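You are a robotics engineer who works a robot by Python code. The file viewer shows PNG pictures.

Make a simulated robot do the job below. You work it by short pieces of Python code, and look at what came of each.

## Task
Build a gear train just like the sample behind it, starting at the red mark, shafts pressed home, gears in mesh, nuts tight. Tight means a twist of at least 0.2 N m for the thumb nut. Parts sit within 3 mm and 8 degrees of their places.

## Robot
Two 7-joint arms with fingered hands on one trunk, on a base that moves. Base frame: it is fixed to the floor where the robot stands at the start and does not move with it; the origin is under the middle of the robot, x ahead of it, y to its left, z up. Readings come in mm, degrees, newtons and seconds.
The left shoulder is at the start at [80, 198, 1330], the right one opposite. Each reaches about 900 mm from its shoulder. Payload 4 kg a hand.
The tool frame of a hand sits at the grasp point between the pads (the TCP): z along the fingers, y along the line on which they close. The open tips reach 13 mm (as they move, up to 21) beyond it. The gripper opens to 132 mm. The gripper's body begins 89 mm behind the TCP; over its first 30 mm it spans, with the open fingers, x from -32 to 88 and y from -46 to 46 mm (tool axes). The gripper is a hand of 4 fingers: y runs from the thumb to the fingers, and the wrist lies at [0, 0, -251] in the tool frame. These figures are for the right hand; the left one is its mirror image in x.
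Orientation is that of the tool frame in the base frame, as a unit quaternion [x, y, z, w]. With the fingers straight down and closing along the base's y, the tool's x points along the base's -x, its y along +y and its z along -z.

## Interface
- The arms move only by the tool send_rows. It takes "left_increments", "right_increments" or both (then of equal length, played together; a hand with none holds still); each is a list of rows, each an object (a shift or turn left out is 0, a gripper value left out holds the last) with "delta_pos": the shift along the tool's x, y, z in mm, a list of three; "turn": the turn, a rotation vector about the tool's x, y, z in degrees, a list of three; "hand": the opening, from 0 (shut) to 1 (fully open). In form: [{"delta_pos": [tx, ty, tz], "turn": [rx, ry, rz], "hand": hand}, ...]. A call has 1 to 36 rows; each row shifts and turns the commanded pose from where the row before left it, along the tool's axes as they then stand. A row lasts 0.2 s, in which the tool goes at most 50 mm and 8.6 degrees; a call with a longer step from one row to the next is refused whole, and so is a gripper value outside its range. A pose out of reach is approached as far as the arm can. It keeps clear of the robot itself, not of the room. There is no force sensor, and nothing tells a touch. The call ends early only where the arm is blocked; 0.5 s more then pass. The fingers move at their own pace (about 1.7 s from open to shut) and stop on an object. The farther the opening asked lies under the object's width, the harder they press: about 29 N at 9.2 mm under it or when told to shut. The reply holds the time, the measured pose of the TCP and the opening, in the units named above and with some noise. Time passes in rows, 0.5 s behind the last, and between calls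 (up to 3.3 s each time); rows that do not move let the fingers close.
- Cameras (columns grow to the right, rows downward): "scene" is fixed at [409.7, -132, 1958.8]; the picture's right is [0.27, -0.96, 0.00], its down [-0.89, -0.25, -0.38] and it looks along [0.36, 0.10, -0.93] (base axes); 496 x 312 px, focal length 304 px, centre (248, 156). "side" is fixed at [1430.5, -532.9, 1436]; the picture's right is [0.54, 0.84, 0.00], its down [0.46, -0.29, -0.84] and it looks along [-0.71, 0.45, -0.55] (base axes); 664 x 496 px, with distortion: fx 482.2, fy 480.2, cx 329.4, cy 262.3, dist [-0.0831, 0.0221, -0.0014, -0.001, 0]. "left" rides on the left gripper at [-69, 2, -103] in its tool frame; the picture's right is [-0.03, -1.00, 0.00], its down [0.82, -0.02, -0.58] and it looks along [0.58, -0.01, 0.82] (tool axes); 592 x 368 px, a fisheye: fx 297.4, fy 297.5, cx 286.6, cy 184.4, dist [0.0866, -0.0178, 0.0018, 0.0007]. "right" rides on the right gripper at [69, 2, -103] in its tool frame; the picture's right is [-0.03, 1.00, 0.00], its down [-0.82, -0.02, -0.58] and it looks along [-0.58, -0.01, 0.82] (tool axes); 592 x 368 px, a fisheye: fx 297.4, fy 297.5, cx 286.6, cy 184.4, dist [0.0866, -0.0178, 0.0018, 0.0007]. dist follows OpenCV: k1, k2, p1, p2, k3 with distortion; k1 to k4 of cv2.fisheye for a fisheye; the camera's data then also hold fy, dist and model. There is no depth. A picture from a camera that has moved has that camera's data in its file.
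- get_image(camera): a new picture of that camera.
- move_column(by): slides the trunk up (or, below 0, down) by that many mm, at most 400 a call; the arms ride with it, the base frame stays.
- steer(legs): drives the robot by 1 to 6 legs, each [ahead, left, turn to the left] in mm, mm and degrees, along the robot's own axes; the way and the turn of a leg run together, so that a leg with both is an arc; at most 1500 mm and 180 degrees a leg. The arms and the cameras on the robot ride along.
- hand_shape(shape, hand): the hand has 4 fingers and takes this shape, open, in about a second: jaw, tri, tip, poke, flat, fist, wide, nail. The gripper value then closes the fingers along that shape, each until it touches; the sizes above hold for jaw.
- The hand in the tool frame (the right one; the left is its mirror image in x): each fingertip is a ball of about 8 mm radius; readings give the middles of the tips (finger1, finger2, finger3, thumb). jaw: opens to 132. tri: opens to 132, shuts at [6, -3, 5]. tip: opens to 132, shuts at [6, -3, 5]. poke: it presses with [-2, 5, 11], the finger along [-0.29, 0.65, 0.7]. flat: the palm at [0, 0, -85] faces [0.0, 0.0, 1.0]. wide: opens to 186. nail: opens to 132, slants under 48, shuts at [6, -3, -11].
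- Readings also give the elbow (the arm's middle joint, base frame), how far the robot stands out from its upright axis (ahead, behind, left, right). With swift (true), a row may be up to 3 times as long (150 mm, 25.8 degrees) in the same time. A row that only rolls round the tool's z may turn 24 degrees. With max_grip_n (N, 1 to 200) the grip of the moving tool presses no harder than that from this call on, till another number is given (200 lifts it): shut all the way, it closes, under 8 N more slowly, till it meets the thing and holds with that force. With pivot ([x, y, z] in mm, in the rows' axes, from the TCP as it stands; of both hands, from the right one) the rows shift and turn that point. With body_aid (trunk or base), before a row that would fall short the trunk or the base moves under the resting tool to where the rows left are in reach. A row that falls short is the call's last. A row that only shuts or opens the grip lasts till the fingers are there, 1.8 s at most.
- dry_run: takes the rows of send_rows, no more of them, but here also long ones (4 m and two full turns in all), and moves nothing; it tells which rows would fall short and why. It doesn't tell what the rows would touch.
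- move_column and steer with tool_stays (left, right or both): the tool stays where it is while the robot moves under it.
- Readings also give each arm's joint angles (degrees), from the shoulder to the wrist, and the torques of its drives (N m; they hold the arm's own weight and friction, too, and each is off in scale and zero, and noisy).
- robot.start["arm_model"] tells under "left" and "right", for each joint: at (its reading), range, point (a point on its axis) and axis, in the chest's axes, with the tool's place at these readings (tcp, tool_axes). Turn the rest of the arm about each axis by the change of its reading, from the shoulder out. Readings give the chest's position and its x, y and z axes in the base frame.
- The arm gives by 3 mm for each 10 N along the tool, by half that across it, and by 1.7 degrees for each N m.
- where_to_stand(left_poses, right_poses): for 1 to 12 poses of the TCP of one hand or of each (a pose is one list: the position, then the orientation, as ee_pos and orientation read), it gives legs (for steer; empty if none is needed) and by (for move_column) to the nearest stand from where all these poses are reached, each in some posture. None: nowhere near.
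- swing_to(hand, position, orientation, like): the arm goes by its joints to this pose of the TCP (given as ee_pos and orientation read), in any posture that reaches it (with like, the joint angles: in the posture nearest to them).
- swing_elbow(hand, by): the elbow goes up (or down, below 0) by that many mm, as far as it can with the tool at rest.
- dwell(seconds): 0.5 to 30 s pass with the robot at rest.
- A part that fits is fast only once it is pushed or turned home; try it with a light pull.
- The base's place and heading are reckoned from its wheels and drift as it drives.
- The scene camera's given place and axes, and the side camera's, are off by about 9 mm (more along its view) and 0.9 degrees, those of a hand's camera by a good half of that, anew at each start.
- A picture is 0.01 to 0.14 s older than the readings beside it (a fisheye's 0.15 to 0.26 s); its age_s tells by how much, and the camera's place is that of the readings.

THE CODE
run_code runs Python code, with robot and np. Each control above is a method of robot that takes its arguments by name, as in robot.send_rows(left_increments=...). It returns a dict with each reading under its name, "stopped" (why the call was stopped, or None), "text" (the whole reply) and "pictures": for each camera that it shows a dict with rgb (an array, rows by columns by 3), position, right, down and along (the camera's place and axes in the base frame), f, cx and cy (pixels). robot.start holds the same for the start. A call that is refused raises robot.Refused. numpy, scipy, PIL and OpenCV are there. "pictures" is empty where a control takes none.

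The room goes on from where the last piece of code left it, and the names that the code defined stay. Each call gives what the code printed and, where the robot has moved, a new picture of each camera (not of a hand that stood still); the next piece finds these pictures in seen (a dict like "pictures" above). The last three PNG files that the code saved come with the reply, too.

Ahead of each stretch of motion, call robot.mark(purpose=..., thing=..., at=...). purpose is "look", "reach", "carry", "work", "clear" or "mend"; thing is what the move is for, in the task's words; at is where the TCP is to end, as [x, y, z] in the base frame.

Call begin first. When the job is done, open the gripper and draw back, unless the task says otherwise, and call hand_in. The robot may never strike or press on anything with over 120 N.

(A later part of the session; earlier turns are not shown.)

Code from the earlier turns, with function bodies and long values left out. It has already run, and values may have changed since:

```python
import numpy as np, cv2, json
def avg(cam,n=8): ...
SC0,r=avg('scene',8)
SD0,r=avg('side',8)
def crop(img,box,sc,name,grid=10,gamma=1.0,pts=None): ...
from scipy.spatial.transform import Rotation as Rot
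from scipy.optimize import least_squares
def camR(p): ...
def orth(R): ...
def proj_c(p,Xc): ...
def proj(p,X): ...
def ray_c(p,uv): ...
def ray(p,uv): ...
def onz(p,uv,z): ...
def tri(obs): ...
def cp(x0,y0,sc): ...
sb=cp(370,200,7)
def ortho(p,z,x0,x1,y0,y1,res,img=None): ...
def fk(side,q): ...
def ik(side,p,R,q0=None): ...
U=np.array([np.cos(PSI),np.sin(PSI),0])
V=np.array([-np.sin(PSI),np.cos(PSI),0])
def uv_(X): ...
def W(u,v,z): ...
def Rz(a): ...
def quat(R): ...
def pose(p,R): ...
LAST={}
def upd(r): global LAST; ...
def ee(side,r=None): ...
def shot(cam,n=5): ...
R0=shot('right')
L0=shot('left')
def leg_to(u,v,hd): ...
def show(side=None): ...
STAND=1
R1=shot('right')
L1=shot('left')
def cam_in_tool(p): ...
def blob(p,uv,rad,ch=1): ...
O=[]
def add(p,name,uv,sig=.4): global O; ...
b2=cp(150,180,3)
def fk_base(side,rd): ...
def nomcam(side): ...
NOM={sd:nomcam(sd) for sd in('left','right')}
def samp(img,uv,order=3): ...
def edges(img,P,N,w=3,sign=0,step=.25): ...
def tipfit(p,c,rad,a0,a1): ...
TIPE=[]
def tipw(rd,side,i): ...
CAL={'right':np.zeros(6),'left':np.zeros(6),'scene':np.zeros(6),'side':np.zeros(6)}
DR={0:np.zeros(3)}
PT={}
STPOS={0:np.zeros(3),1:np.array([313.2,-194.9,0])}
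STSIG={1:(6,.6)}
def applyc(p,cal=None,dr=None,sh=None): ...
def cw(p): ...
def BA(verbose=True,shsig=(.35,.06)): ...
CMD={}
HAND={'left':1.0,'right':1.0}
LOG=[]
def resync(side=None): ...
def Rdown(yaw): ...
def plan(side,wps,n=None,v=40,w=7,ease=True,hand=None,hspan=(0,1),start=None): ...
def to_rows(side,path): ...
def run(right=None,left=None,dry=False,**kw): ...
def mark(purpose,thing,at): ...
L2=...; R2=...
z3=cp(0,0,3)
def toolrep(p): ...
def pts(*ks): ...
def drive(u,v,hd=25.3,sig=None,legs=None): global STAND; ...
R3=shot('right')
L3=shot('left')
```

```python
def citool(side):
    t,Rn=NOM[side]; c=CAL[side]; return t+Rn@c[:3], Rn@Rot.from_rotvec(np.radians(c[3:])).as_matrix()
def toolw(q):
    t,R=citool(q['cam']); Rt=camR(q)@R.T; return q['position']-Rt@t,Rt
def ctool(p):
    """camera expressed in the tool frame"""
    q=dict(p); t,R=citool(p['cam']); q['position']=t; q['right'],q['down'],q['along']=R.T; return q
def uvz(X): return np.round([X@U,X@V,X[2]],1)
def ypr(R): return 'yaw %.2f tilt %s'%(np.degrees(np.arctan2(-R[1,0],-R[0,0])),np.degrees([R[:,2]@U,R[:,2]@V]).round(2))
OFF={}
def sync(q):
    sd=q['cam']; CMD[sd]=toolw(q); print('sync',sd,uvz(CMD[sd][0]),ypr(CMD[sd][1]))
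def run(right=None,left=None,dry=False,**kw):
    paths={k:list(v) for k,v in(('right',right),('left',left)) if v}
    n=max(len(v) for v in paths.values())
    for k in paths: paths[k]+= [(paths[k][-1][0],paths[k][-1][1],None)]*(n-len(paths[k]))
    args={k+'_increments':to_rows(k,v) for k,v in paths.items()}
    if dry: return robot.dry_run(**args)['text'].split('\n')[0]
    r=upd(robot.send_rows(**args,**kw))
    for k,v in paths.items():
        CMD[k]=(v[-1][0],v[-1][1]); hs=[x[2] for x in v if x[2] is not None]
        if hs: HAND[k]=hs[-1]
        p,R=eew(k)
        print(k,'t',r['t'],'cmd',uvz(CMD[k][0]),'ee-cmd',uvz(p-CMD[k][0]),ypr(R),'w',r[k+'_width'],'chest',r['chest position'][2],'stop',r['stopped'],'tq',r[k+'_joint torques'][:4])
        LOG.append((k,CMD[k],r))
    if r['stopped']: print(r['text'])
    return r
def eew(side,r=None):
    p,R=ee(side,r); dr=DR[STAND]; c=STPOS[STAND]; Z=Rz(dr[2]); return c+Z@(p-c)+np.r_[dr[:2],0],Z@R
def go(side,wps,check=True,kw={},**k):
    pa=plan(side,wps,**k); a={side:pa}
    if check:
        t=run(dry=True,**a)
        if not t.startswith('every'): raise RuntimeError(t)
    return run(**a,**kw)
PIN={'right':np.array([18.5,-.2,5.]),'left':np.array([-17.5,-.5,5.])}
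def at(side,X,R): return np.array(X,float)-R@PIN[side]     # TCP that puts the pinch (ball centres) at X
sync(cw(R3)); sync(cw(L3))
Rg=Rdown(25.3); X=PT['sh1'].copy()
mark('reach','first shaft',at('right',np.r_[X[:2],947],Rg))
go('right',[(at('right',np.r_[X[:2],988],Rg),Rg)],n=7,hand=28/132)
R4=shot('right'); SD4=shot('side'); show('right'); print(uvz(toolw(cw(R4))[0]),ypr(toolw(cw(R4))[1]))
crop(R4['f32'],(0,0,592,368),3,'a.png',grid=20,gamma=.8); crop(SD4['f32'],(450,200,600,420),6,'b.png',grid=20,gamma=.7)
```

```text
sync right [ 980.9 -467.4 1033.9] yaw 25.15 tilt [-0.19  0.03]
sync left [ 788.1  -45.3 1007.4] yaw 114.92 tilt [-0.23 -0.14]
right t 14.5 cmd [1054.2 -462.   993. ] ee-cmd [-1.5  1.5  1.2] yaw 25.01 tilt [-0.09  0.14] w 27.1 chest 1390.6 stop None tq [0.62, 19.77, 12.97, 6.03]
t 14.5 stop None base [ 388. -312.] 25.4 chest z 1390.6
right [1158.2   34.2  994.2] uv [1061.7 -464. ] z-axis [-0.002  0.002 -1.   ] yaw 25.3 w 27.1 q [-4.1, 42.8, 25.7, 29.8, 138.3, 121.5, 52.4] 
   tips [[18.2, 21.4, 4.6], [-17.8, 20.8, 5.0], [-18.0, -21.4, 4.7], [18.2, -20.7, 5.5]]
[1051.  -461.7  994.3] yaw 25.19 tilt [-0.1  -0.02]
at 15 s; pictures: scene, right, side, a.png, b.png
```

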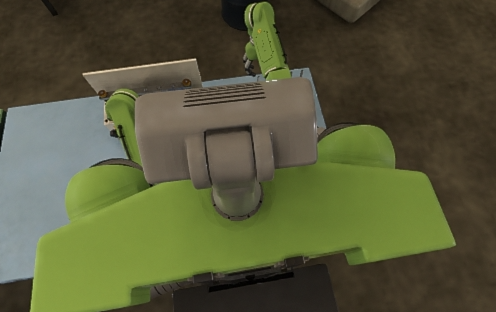

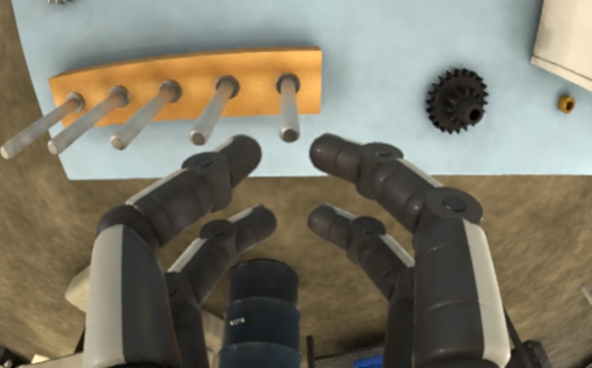

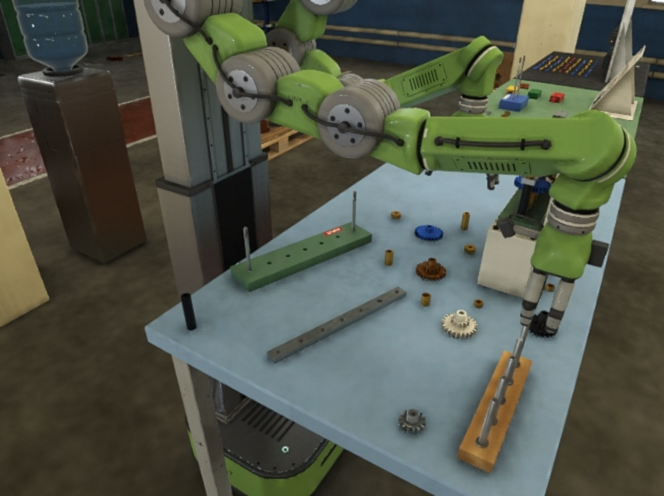

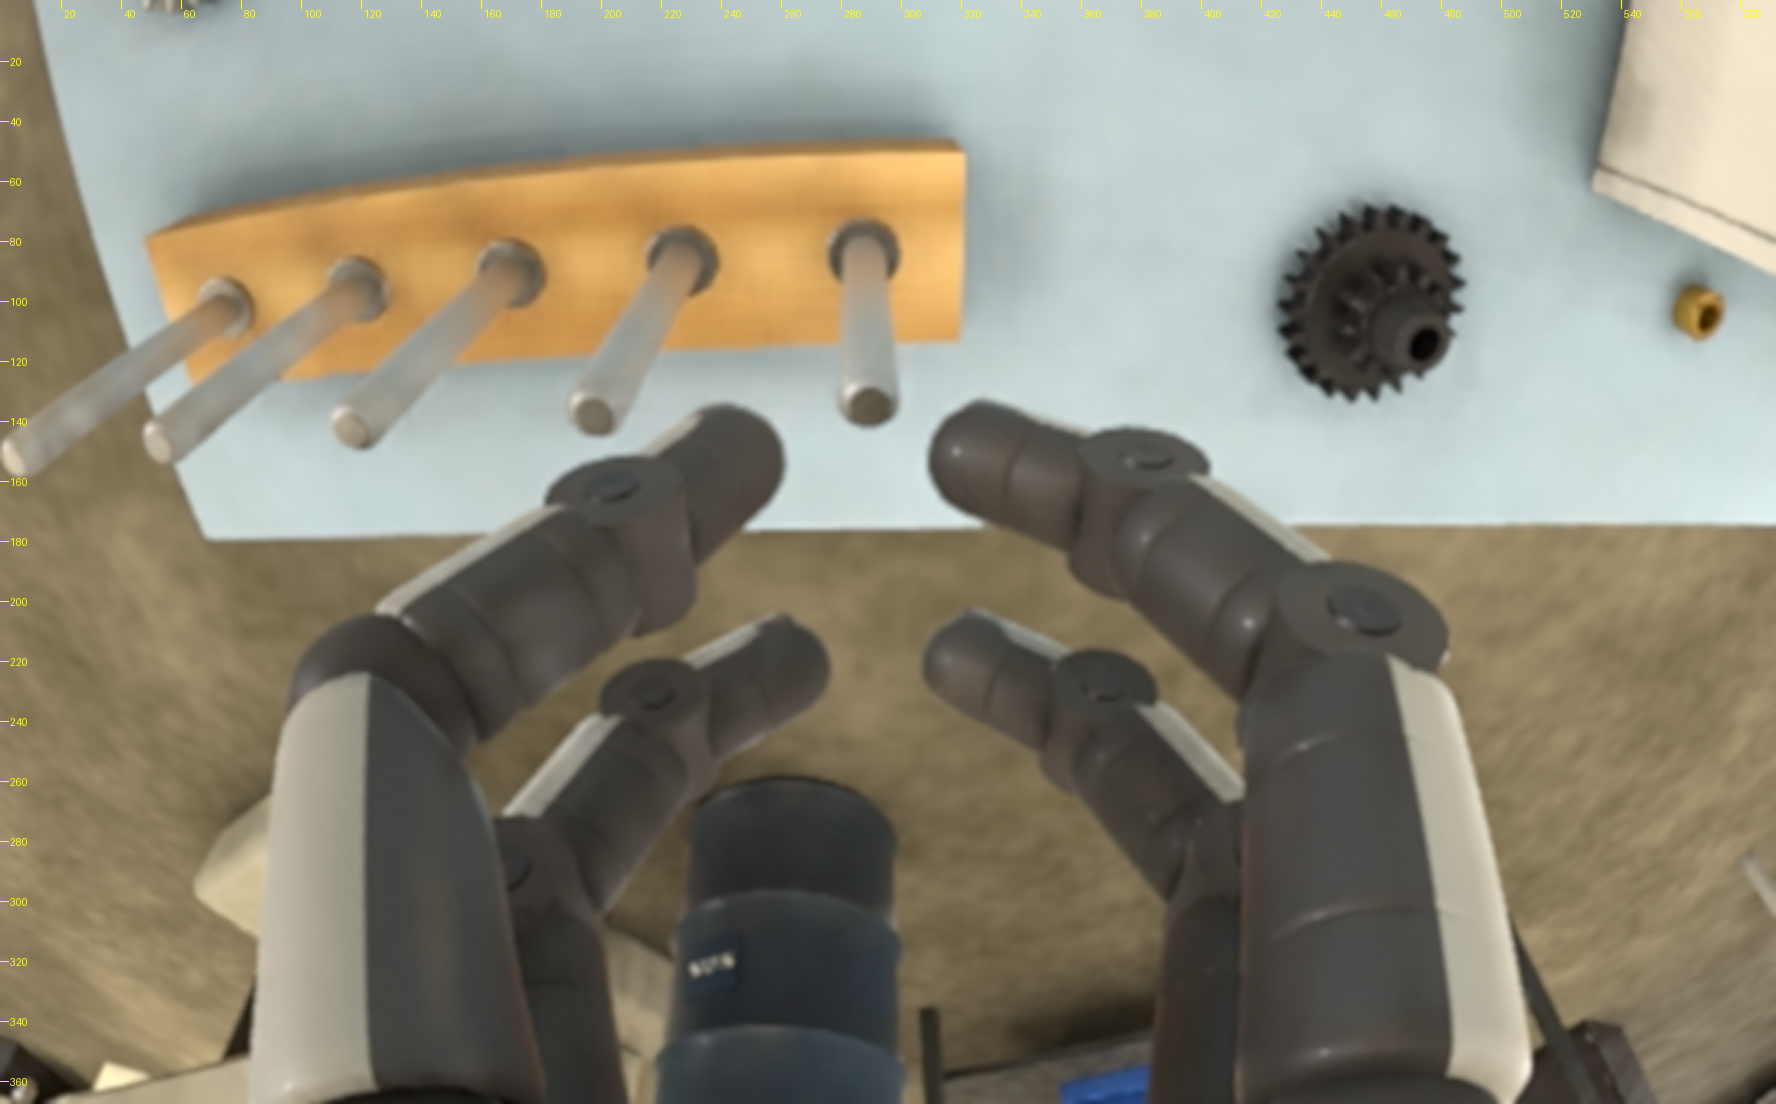

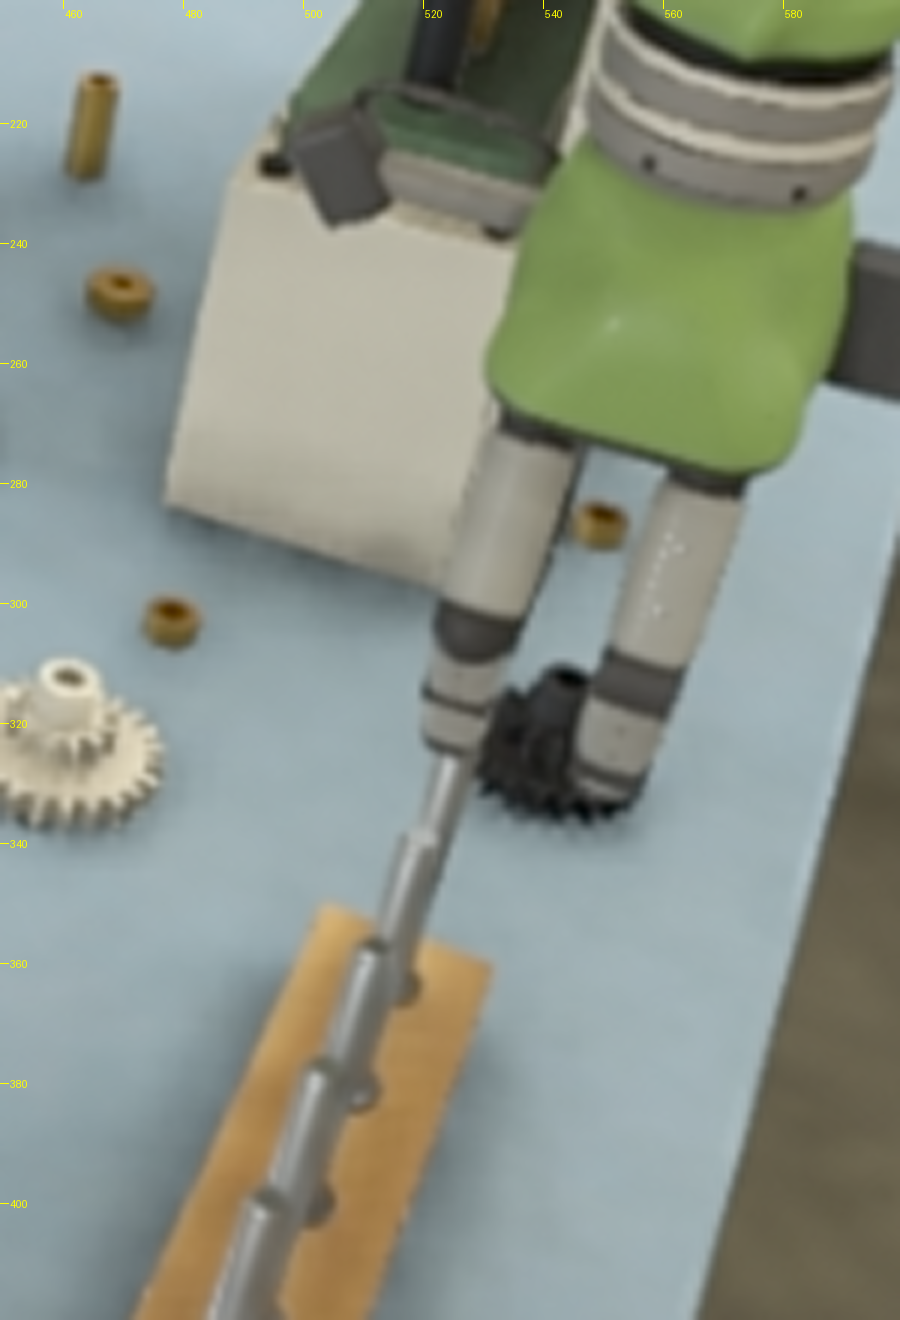

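```python
def onplane(q,uv,n,d0):
    d=ray(q,uv); t=(d0-q['position']@n)/(d@n); X=q['position']+d*t[:,None]; return X[0] if len(X)==1 else X
ct=ctool(R4)
for nm,q in dict(DIP1=(1147,455),PIP1=(1366,612),DIPt=(613,487)).items(): print(nm,onplane(ct,z3(*q),np.array([1.,0,0]),18+11).round(1))
for nm,q in dict(DIP2=(1102,686),DIP3=(652,693),PIP3=(508,868)).items(): print(nm,onplane(ct,z3(*q),np.array([1.,0,0]),-18+10).round(1))
def tipedges(p,i,a0,a1,store=True,w=3):
    tip=np.array(p['read'][p['cam']+'_fingertips'][i]); ct=ctool(p); c=proj(ct,tip)[0]; rad=297*8/np.linalg.norm(tip-ct['position'])
    for it in range(2):
        ang=np.radians(np.linspace(a0,a1,30)); N=np.c_[np.cos(ang),np.sin(ang)]
        E,st=edges(p['f32'],c+rad*N,N,w=w,sign=1)
        r=least_squares(lambda x:np.linalg.norm(E-x[:2],axis=1)-x[2],[*c,rad],loss='soft_l1',f_scale=.2); c=r.x[:2]; rad=r.x[2]
    print('tip',i,tip,'pred',proj(ct,tip)[0].round(1),'seen',c.round(1),'rad px',rad.round(2),'mm',(rad/297*np.linalg.norm(tip-ct['position'])).round(2),'on z',onplane(ct,c,np.array([0,0,1.]),tip[2]).round(1))
    if store: TIPE.append((p['cam'],tip,ray_c(p,E)))
tipedges(R4,0,110,255); tipedges(R4,3,-80,45); tipedges(R4,1,110,250); tipedges(R4,2,-70,55)
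for k,q in dict(sh1=(870,405),sh2=(595,414),sh3=(353,430),sh4=(158,444),sh5=(16,458),black=(1425,343),sp10b=(1709,316),rkNL=(960,341)).items(): add(R4,k,z3(*q),.3)
add(R3,'sh1',cp(220,110,10)(785,935),.3); add(R3,'sh2',cp(220,110,10)(174,950),.3)
O=[o for o in O if not(o[0]==R2['id'] and o[1] in('sh1','sh2','sh3'))]
BA(); pts('sh1','sh2','sh3','sh4','sh5','sp10b','black'); print(uvz(toolw(cw(R4))[0]))
```

```text
DIP1 [ 29.   31.2 -14.9]
PIP1 [ 29.   44.2 -44.2]
DIPt [ 29.  -28.  -19.7]
DIP2 [ -8.   31.4 -13.2]
DIP3 [ -8.  -30.9 -12.7]
PIP3 [ -8.  -43.3 -42.8]
tip 0 [18.2 21.4  4.6] pred [342.  151.8] seen [342.2 152.1] rad px 19.32 mm 8.0 on z [18.1 21.5  4.6]
tip 3 [ 18.2 -20.7   5.5] pred [239.3 152.9] seen [242.4 153.8] rad px 18.8 mm 7.82 on z [ 17.8 -19.5   5.5]
tip 1 [-17.8  20.8   5. ] pred [334.3 218. ] seen [337.1 218.9] rad px 18.01 mm 8.72 on z [-18.4  22.2   5. ]
tip 2 [-18.  -21.4   4.7] pred [246.2 220.5] seen [243.4 223.1] rad px 20.92 mm 10.12 on z [-19.7 -23.    4.7]
0 right rms 0.06 []
2 right rms 0.29 []
3 left rms 0.24 []
6 scene rms 0.26 []
7 side rms 0.27 [('tip0_right1', [-0.4, -1.4])]
8 right rms 0.25 []
9 left rms 0.45 [('sLt', [0.3, 1.5]), ('cNR', [0.0, 1.7])]
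11 right rms 0.34 []
12 left rms 0.12 []
14 right rms 0.13 []
tip right [ 17.9 -74.1   4.8] 0.49 0.34
tip right [-17.5 -74.3   4.9] 0.08 0.42
tip right [19.1 74.4  4.2] 0.4 0.57
tip right [-17.7  74.1   5.2] -0.09 0.33
tip left [-17.1  73.5   5.5] 0.02 0.3
tip left [18.8 74.2  4.6] -0.22 0.52
tip left [-17.7 -74.8   5.1] 0.21 0.36
tip left [ 18.6 -73.7   5.1] -0.59 0.39
tip right [18.2 21.4  4.6] 0.14 0.69
tip right [ 18.2 -20.7   5.5] 0.42 0.3
tip right [-17.8  20.8   5. ] -0.02 0.81
tip right [-18.  -21.4   4.7] 0.43 0.85
right [-2.69 -6.99 -2.95  0.48  0.31  0.02] +- [0.29 0.27 0.39 0.09 0.1  0.07]
left [-0.72  1.63  0.04 -0.84  0.07  0.73] +- [0.34 0.29 0.36 0.08 0.08 0.07]
scene [ 5.88 -0.2   3.37  0.02 -0.03  0.4 ] +- [4.12 3.98 1.52 0.2  0.21 0.15]
side [2.58 2.86 2.19 0.2  0.83 0.04] +- [3.27 1.74 1.6  0.08 0.14 0.09]
drift {0: [0.0, 0.0, 0.0], 1: [-6.58, 5.43, -0.21], 2: [-9.78, 2.53, -0.32]}
shots {0: [-0.08, 0.05, -0.2, -0.01, 0.05, 0.02], 2: [-1.15, 0.52, 0.26, 0.1, 0.03, 0.12], 3: [-0.25, -0.16, 0.09, -0.03, 0.02, -0.02], 8: [0.62, 0.02, -0.44, -0.05, -0.03, -0.05], 9: [0.42, -0.27, 0.26, -0.02, -0.03, 0.05], 11: [-0.27, -0.05, 0.3, 0.05, 0.03, -0.0], 12: [-0.34, -0.23, 0.22, -0.04, 0.03, -0.06], 14: [0.9, 0.28, -0.35, 0.0, -0.06, -0.05]}
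sh1 [1035.5 -463.   969.1]; sh2 [1034.9 -506.5  969.9]; sh3 [1035.  -550.5  969.5]; sh4 [1034.5 -595.   969.7]; sh5 [1034.4 -638.3  969.2]; sp10b [1042.8 -184.3  872.8]; black [1052.  -316.9  895.2]; [1052.4 -462.8  994. ]
at 15 s; pictures: none, as the robot has not moved
```

```python
PIN['right']=np.array([18.2,.3,5.])
def grip(side,h,**kw):
    p,R=CMD[side]; return run(**{side:[(p,R,h)]},**kw)
q=cw(R4); sync(q); X=onz(q,z3(870,405),969.3); print(uvz(X))
tg=at('right',np.r_[X[:2],958.5],Rg); mark('reach','first shaft',tg)
go('right',[(tg,Rg)],n=4,hand=20/132,hspan=(0,.5))
R5=shot('right'); q5=cw(R5); print(uvz(toolw(q5)[0]),ypr(toolw(q5)[1]),LAST['right_fingertips'])
crop(R5['f32'],(150,20,420,260),5,'a.png',grid=20,gamma=.8,pts=proj(ctool(R5),np.array([[18.2,.3,-5.8],[18.2,.3,80]])))
```

```text
sync right [1052.4 -462.8  994. ] yaw 25.11 tilt [-0.05 -0.04]
[1035.4 -463.   969.3]
right t 15.7 cmd [1053.6 -463.3  963.5] ee-cmd [ 0.1  0.5 -0.8] yaw 25.56 tilt [ 0.22 -0.05] w 20.3 chest 1390.6 stop None tq [0.5, 19.16, 13.44, 6.58]
[1053.5 -463.2  962.9] yaw 25.68 tilt [ 0.12 -0.19] [[18.0, 18.0, 5.3], [-17.6, 19.0, 5.6], [-17.9, -17.7, 5.1], [18.1, -18.2, 4.5]]
at 16 s; pictures: scene, right, side, a.png
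```

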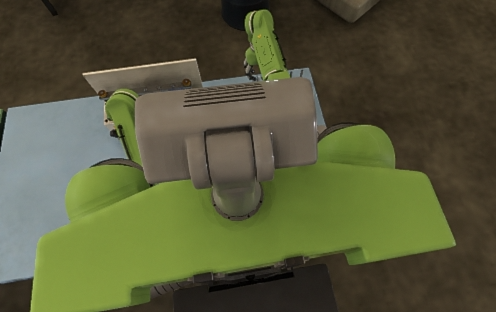

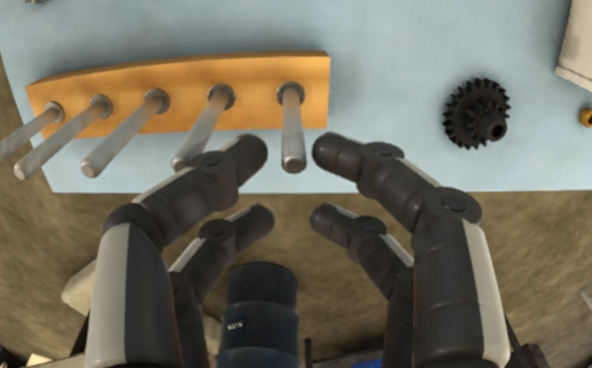

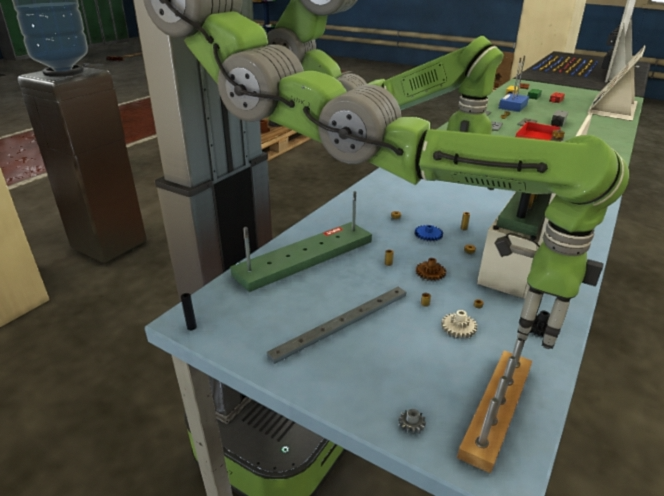

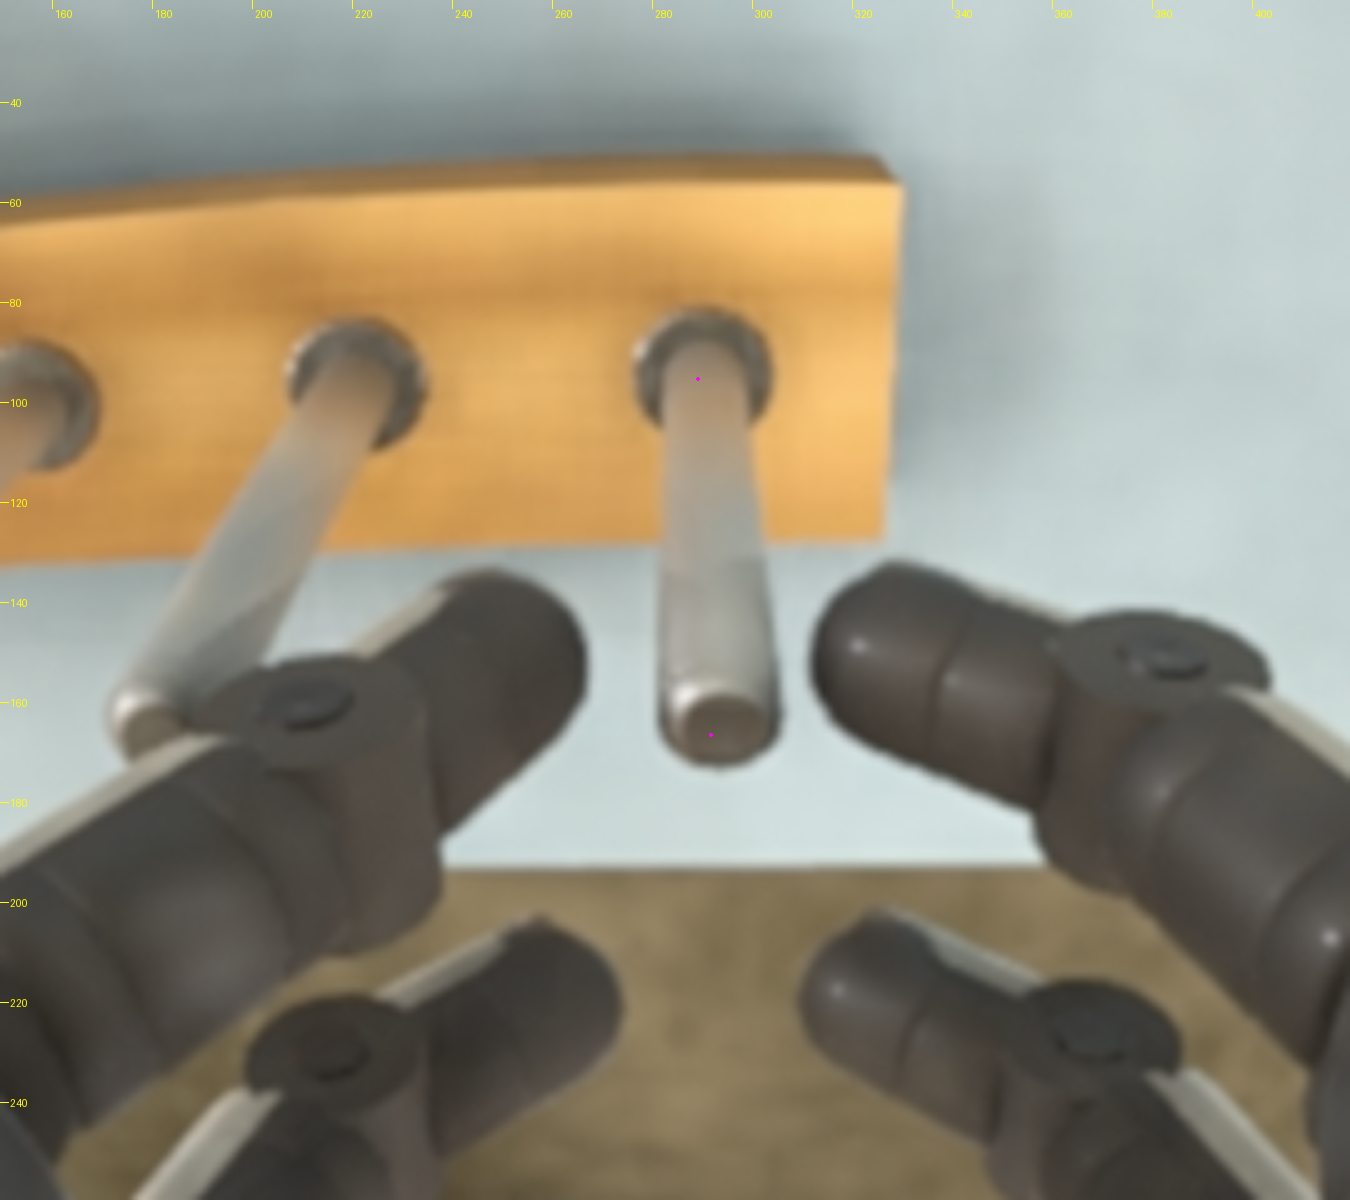

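```python
for k,q in dict(sh1=(722,725),rkNL=(884,541)).items(): add(R5,k,cp(150,20,5)(*q),.3)
sync(q5); p,R=CMD['right']; p=p+R@np.array([.2,1.1,0])
run(right=[(p,R,None),(p,R,0.0),(p,R,0.0)])
R6=shot('right'); print(LAST['right_fingertips'])
crop(R6['f32'],(150,20,420,260),5,'a.png',grid=20,gamma=.8)
```

```text
sync right [1053.5 -463.2  962.9] yaw 25.68 tilt [ 0.12 -0.19]
right t 17.4 cmd [1053.3 -462.1  962.8] ee-cmd [0.3 0.7 0.3] yaw 25.56 tilt [ 0.22 -0.05] w 5.5 chest 1390.5 stop None tq [0.56, 19.6, 13.7, 6.77]
[[18.5, 11.1, 3.9], [-18.2, 5.2, 3.7], [-17.7, -4.9, 4.5], [18.2, -8.1, 4.7]]
at 17 s; pictures: scene, right, side, a.png
```

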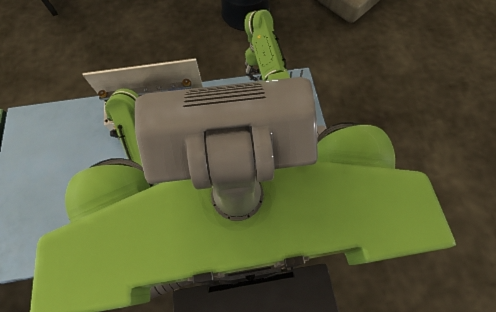

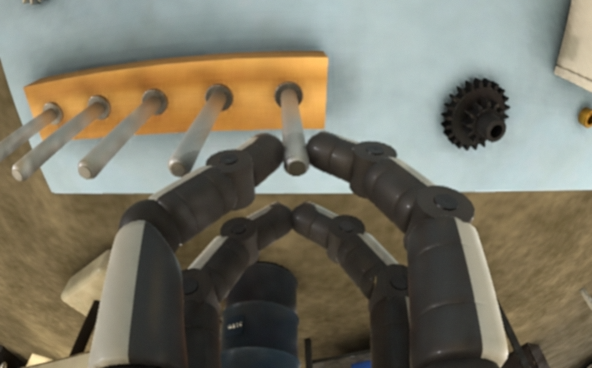

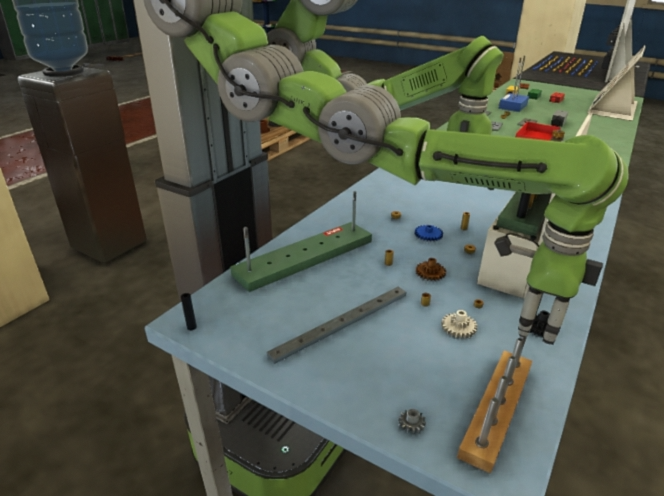

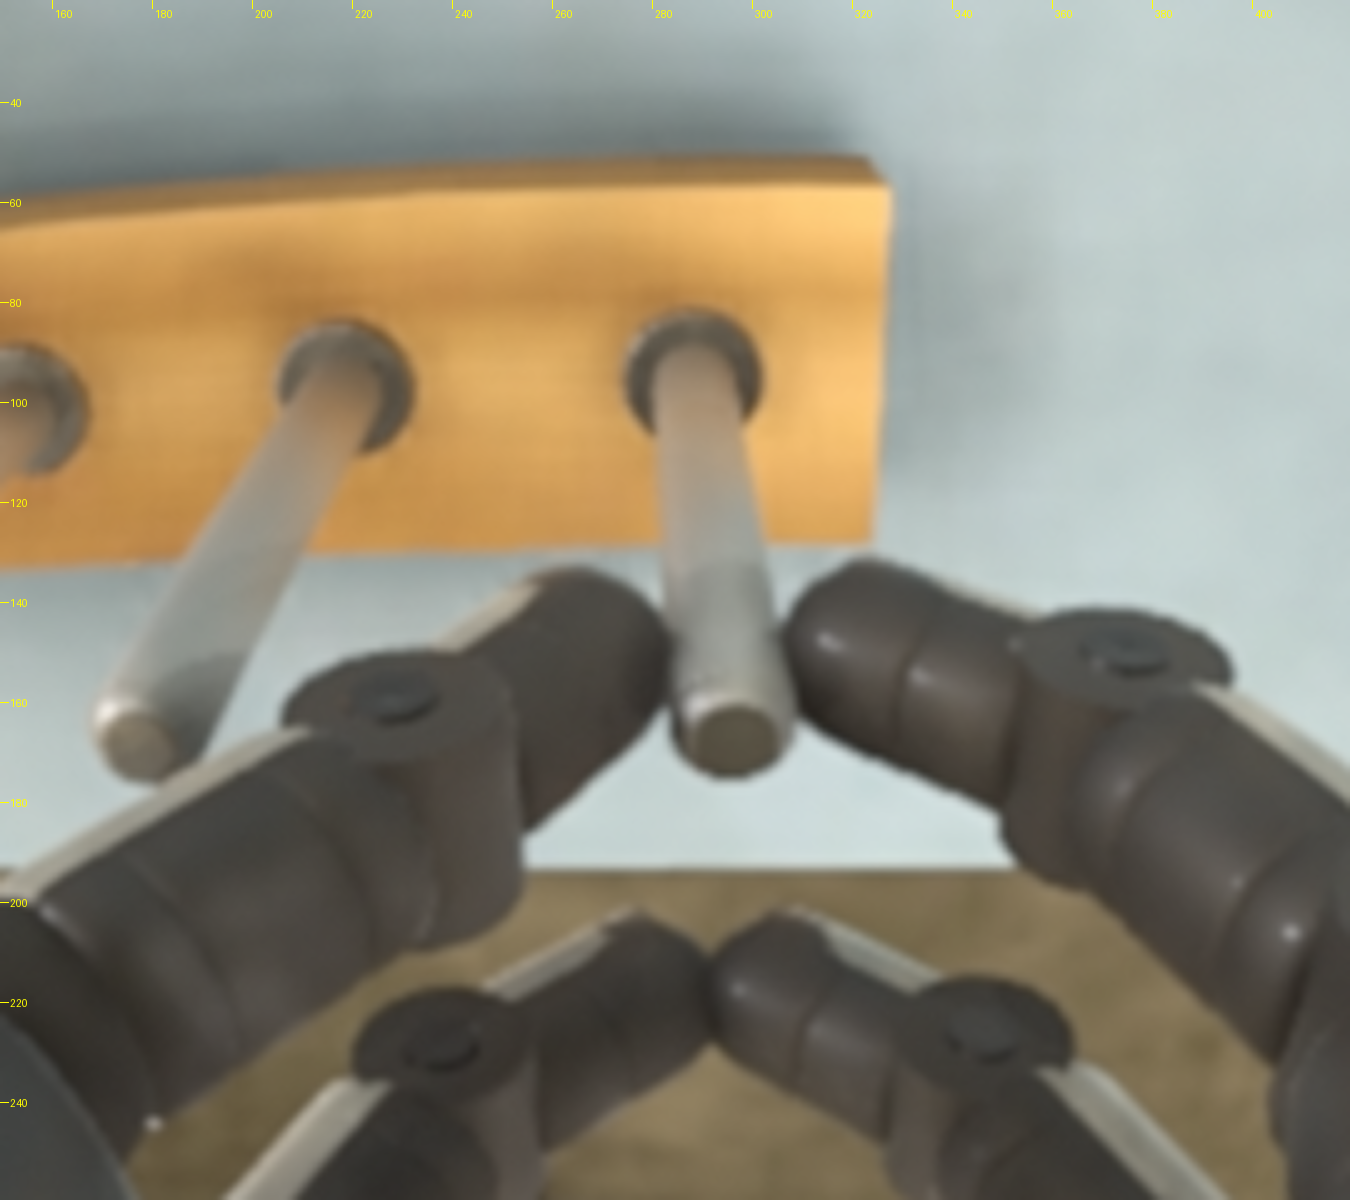

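```python
p,R=CMD['right']; p1=p+R@np.array([0,-1.7,0]); Z=np.array([0,0,1.])
mark('carry','first shaft',at('right',np.r_[PT['h1'][:2],960],Rg))
run(right=[(p1,R,None),(p1+4*Z,R,None),(p1+11*Z,R,None),(p1+20*Z,R,None),(p1+33*Z,R,None),(p1+45*Z,R,None)])
R7=shot('right'); SD7=shot('side'); print(LAST['right_fingertips'])
for h in('h1','h2','h3','h4','h5'):
    X=PT[h]; print(h,run(plan('right',[(at('right',np.r_[X[:2],995],Rg),Rg),(at('right',np.r_[X[:2],955],Rg),Rg)]),dry=True))
crop(R7['f32'],(200,20,380,200),7,'a.png',grid=20,gamma=.8); crop(SD7['f32'],(480,250,580,400),8,'b.png',grid=20,gamma=.7)
```

```text
right t 19.0 cmd [1053.3 -463.8 1007.9] ee-cmd [-1.2  1.   2.7] yaw 25.56 tilt [ 0.34 -0.08] w 5.1 chest 1390.6 stop None tq [0.54, 20.1, 13.38, 6.39]
[[18.5, 11.1, 3.9], [-18.3, 4.8, 3.5], [-17.3, -5.2, 3.5], [17.5, -8.1, 3.7]]
h1 every row is in reach
h2 every row is in reach
h3 every row is in reach
h4 every row is in reach
h5 every row is in reach
at 19 s; pictures: scene, right, side, a.png, b.png
```

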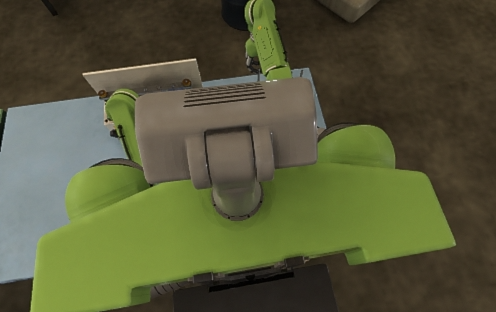

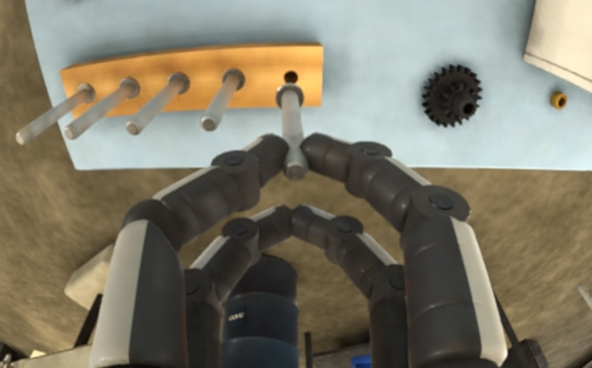

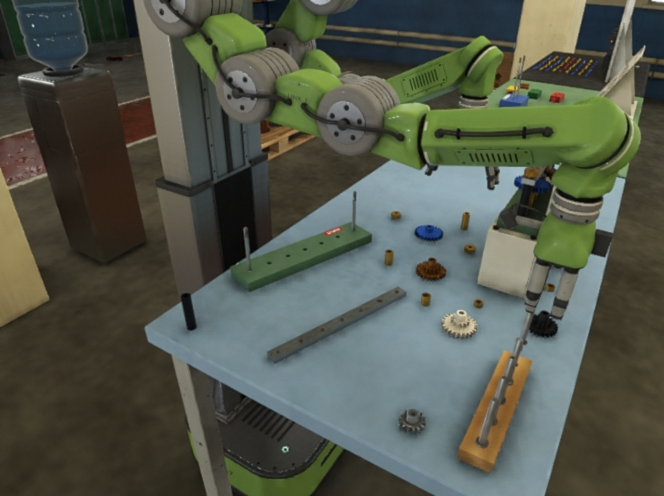

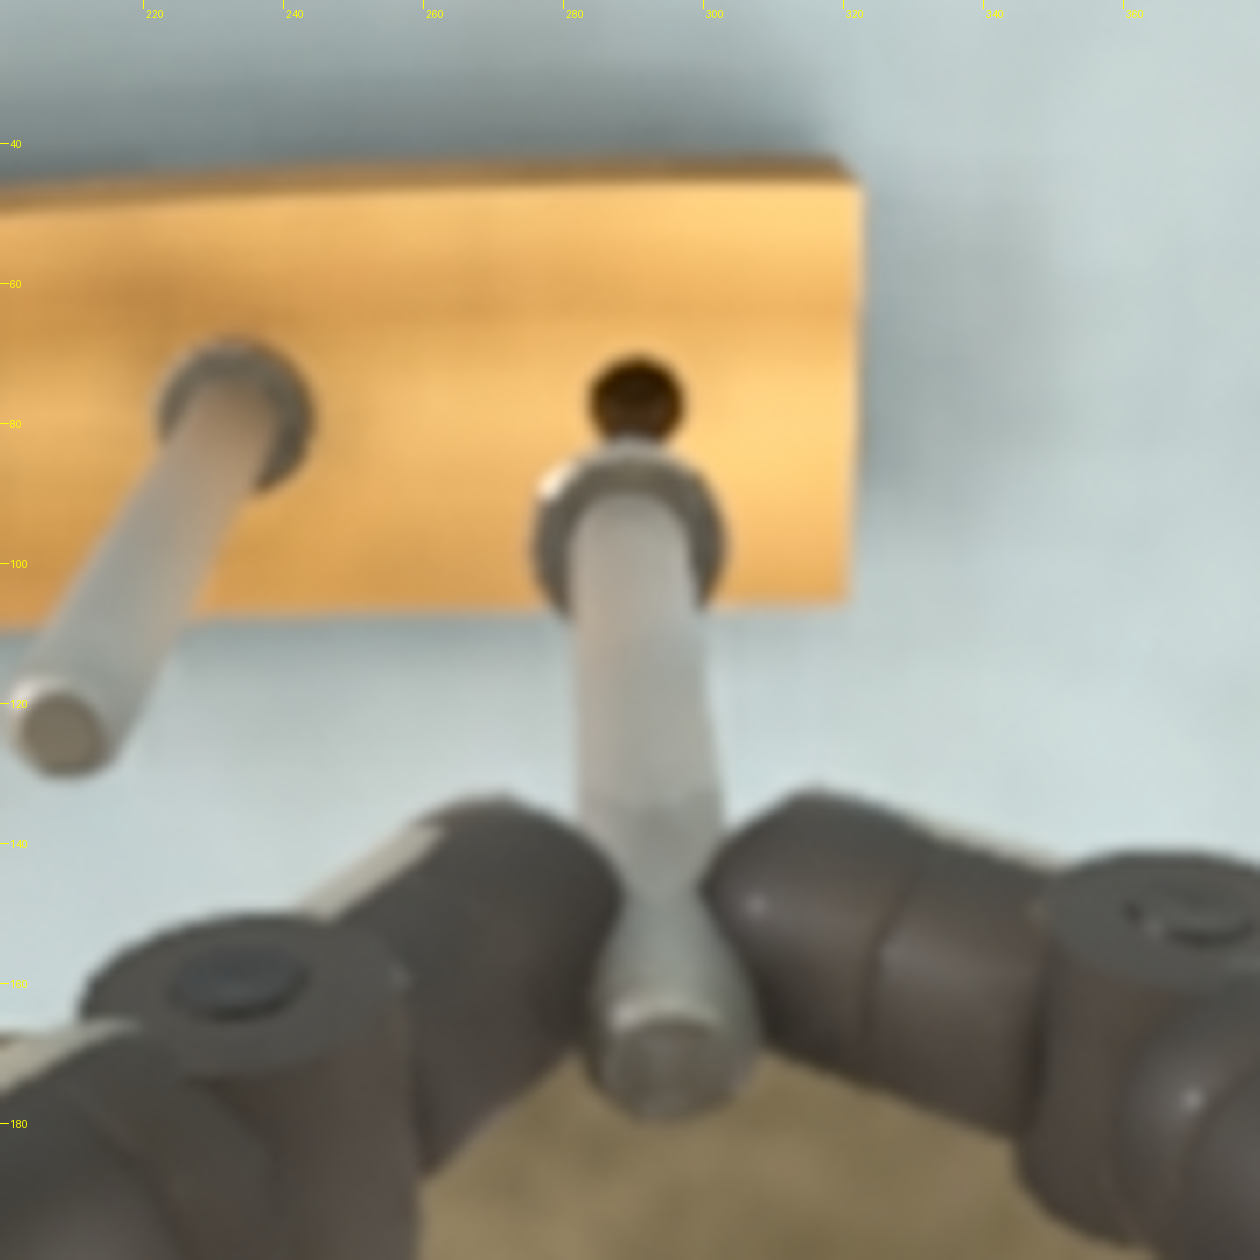

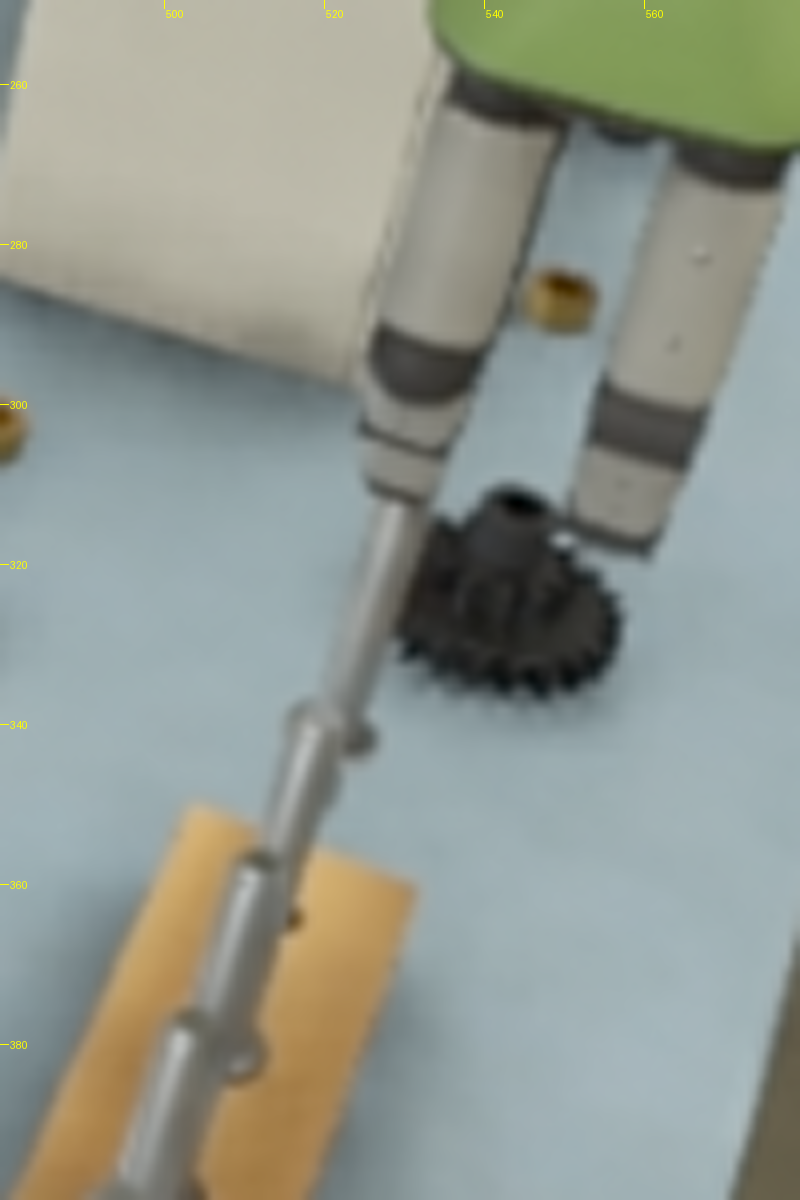

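```python
PC=np.mean([PT[h] for h in('h1','h2','h3','h4','h5')],0); ES=PT['h5']-PT['h1']; ES[2]=0; ES/=np.linalg.norm(ES); ET=np.cross(Z,ES)
HS=dict(sL=-140,h1=-92.5,h2=-45,h3=0,h4=45,h5=92.5,sR=140)
def PL(s_,t=0,z=0): return PC+s_*ES+t*ET+z*Z
def stz(X): d=np.array(X)-PC; return np.round([d@ES,d@ET,d[2]],2)
for k in('h1','h2','h3','h4','h5','sLt','sRt','sLb','sRb','cFL','cFR','cNL','cNR'): print(k,stz(PT[k]),end=' ')
q=cw(shot('right')); sync(q)
for h in('h1','h5'):
    p=at('right',PL(HS[h],0,80),Rg); b=LAST['robot x, y, heading']; C=np.array(LAST['chest axes']).T
    qq,e=ik('right',C.T@(p+np.r_[-DR[STAND][:2],0]-LAST['chest position']),C.T@Rg,LAST['right_joint angles']); print(h,qq.round(),e.round(),[uvz(C@x+LAST['chest position']).round().tolist() for x in fk('right',qq)[2]])
hov=at('right',PL(HS['h1'],0,0),Rg); hov[2]=963.5+18+12
via=hov+130*U-40*V; via[2]=1012
pa=plan('right',[(via,Rg),(hov,Rg)],v=42); pa.append(pa[-1])
print(len(pa),run(pa,dry=True))
mark('carry','first shaft',hov-30*Z)
run(pa); show('right')
R8=shot('right'); SD8=shot('side')
crop(R8['f32'],(0,0,592,200),3,'a.png',grid=20,gamma=.8); crop(SD8['f32'],(290,140,400,270),8,'b.png',grid=20,gamma=.7)
```

```text
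h1 [-9.25e+01  0.00e+00  1.00e-02] h2 [-4.499e+01  4.000e-02  0.000e+00] h3 [ 0.05 -0.05 -0.03] h4 [ 4.494e+01  0.000e+00 -1.000e-02] h5 [9.251e+01 0.000e+00 3.000e-02] sLt [-139.62    0.27   99.86] sRt [140.04   0.48 100.  ] sLb [-140.21   -0.44    0.65] sRb [140.28   0.83   1.04] cFL [-1.6504e+02  3.7360e+01 -3.0000e-02] cFR [ 1.6461e+02  3.7480e+01 -1.0000e-02] cNL [-1.6516e+02 -3.7550e+01 -2.0000e-02] cNR [ 1.6374e+02 -3.7470e+01 -3.0000e-02] sync right [1050.7 -462.4 1011.7] yaw 25.61 tilt [ 0.24 -0.14]
h1 [-60. -37.  58.  96. 110. 159.  80.] 0.0 [[471.0, -509.0, 1491.0], [471.0, -509.0, 1391.0], [421.0, -597.0, 1257.0], [467.0, -516.0, 1112.0], [518.0, -426.0, 1124.0], [609.0, -265.0, 1218.0], [609.0, -265.0, 1148.0]]
h5 [-44. -57.  27. 142. 121. 147.  75.] 0.0 [[471.0, -509.0, 1491.0], [471.0, -509.0, 1391.0], [369.0, -607.0, 1300.0], [331.0, -644.0, 1137.0], [406.0, -572.0, 1140.0], [544.0, -438.0, 1218.0], [544.0, -438.0, 1148.0]]
15 every row is in reach
right t 22.4 cmd [ 600.9 -258.5  993.5] ee-cmd [ 1.5 -0.8 -1.4] yaw 25.09 tilt [0. 0.] w 5.3 chest 1393.8 stop None tq [0.95, 4.83, 10.97, 6.06]
t 22.4 stop None base [ 388. -312.] 25.4 chest z 1393.8
right [664.4  21.5 992.1] uv [ 609.9 -264.5] z-axis [ 0.  0. -1.] yaw 25.4 w 5.3 q [-60.1, -41.0, 67.0, 92.3, 104.9, 164.8, 75.1] 
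   tips [[18.5, 11.1, 3.9], [-18.3, 4.8, 3.5], [-17.3, -5.2, 3.5], [17.7, -6.8, 3.0]]
at 22 s; pictures: scene, right, side, a.png, b.png
```

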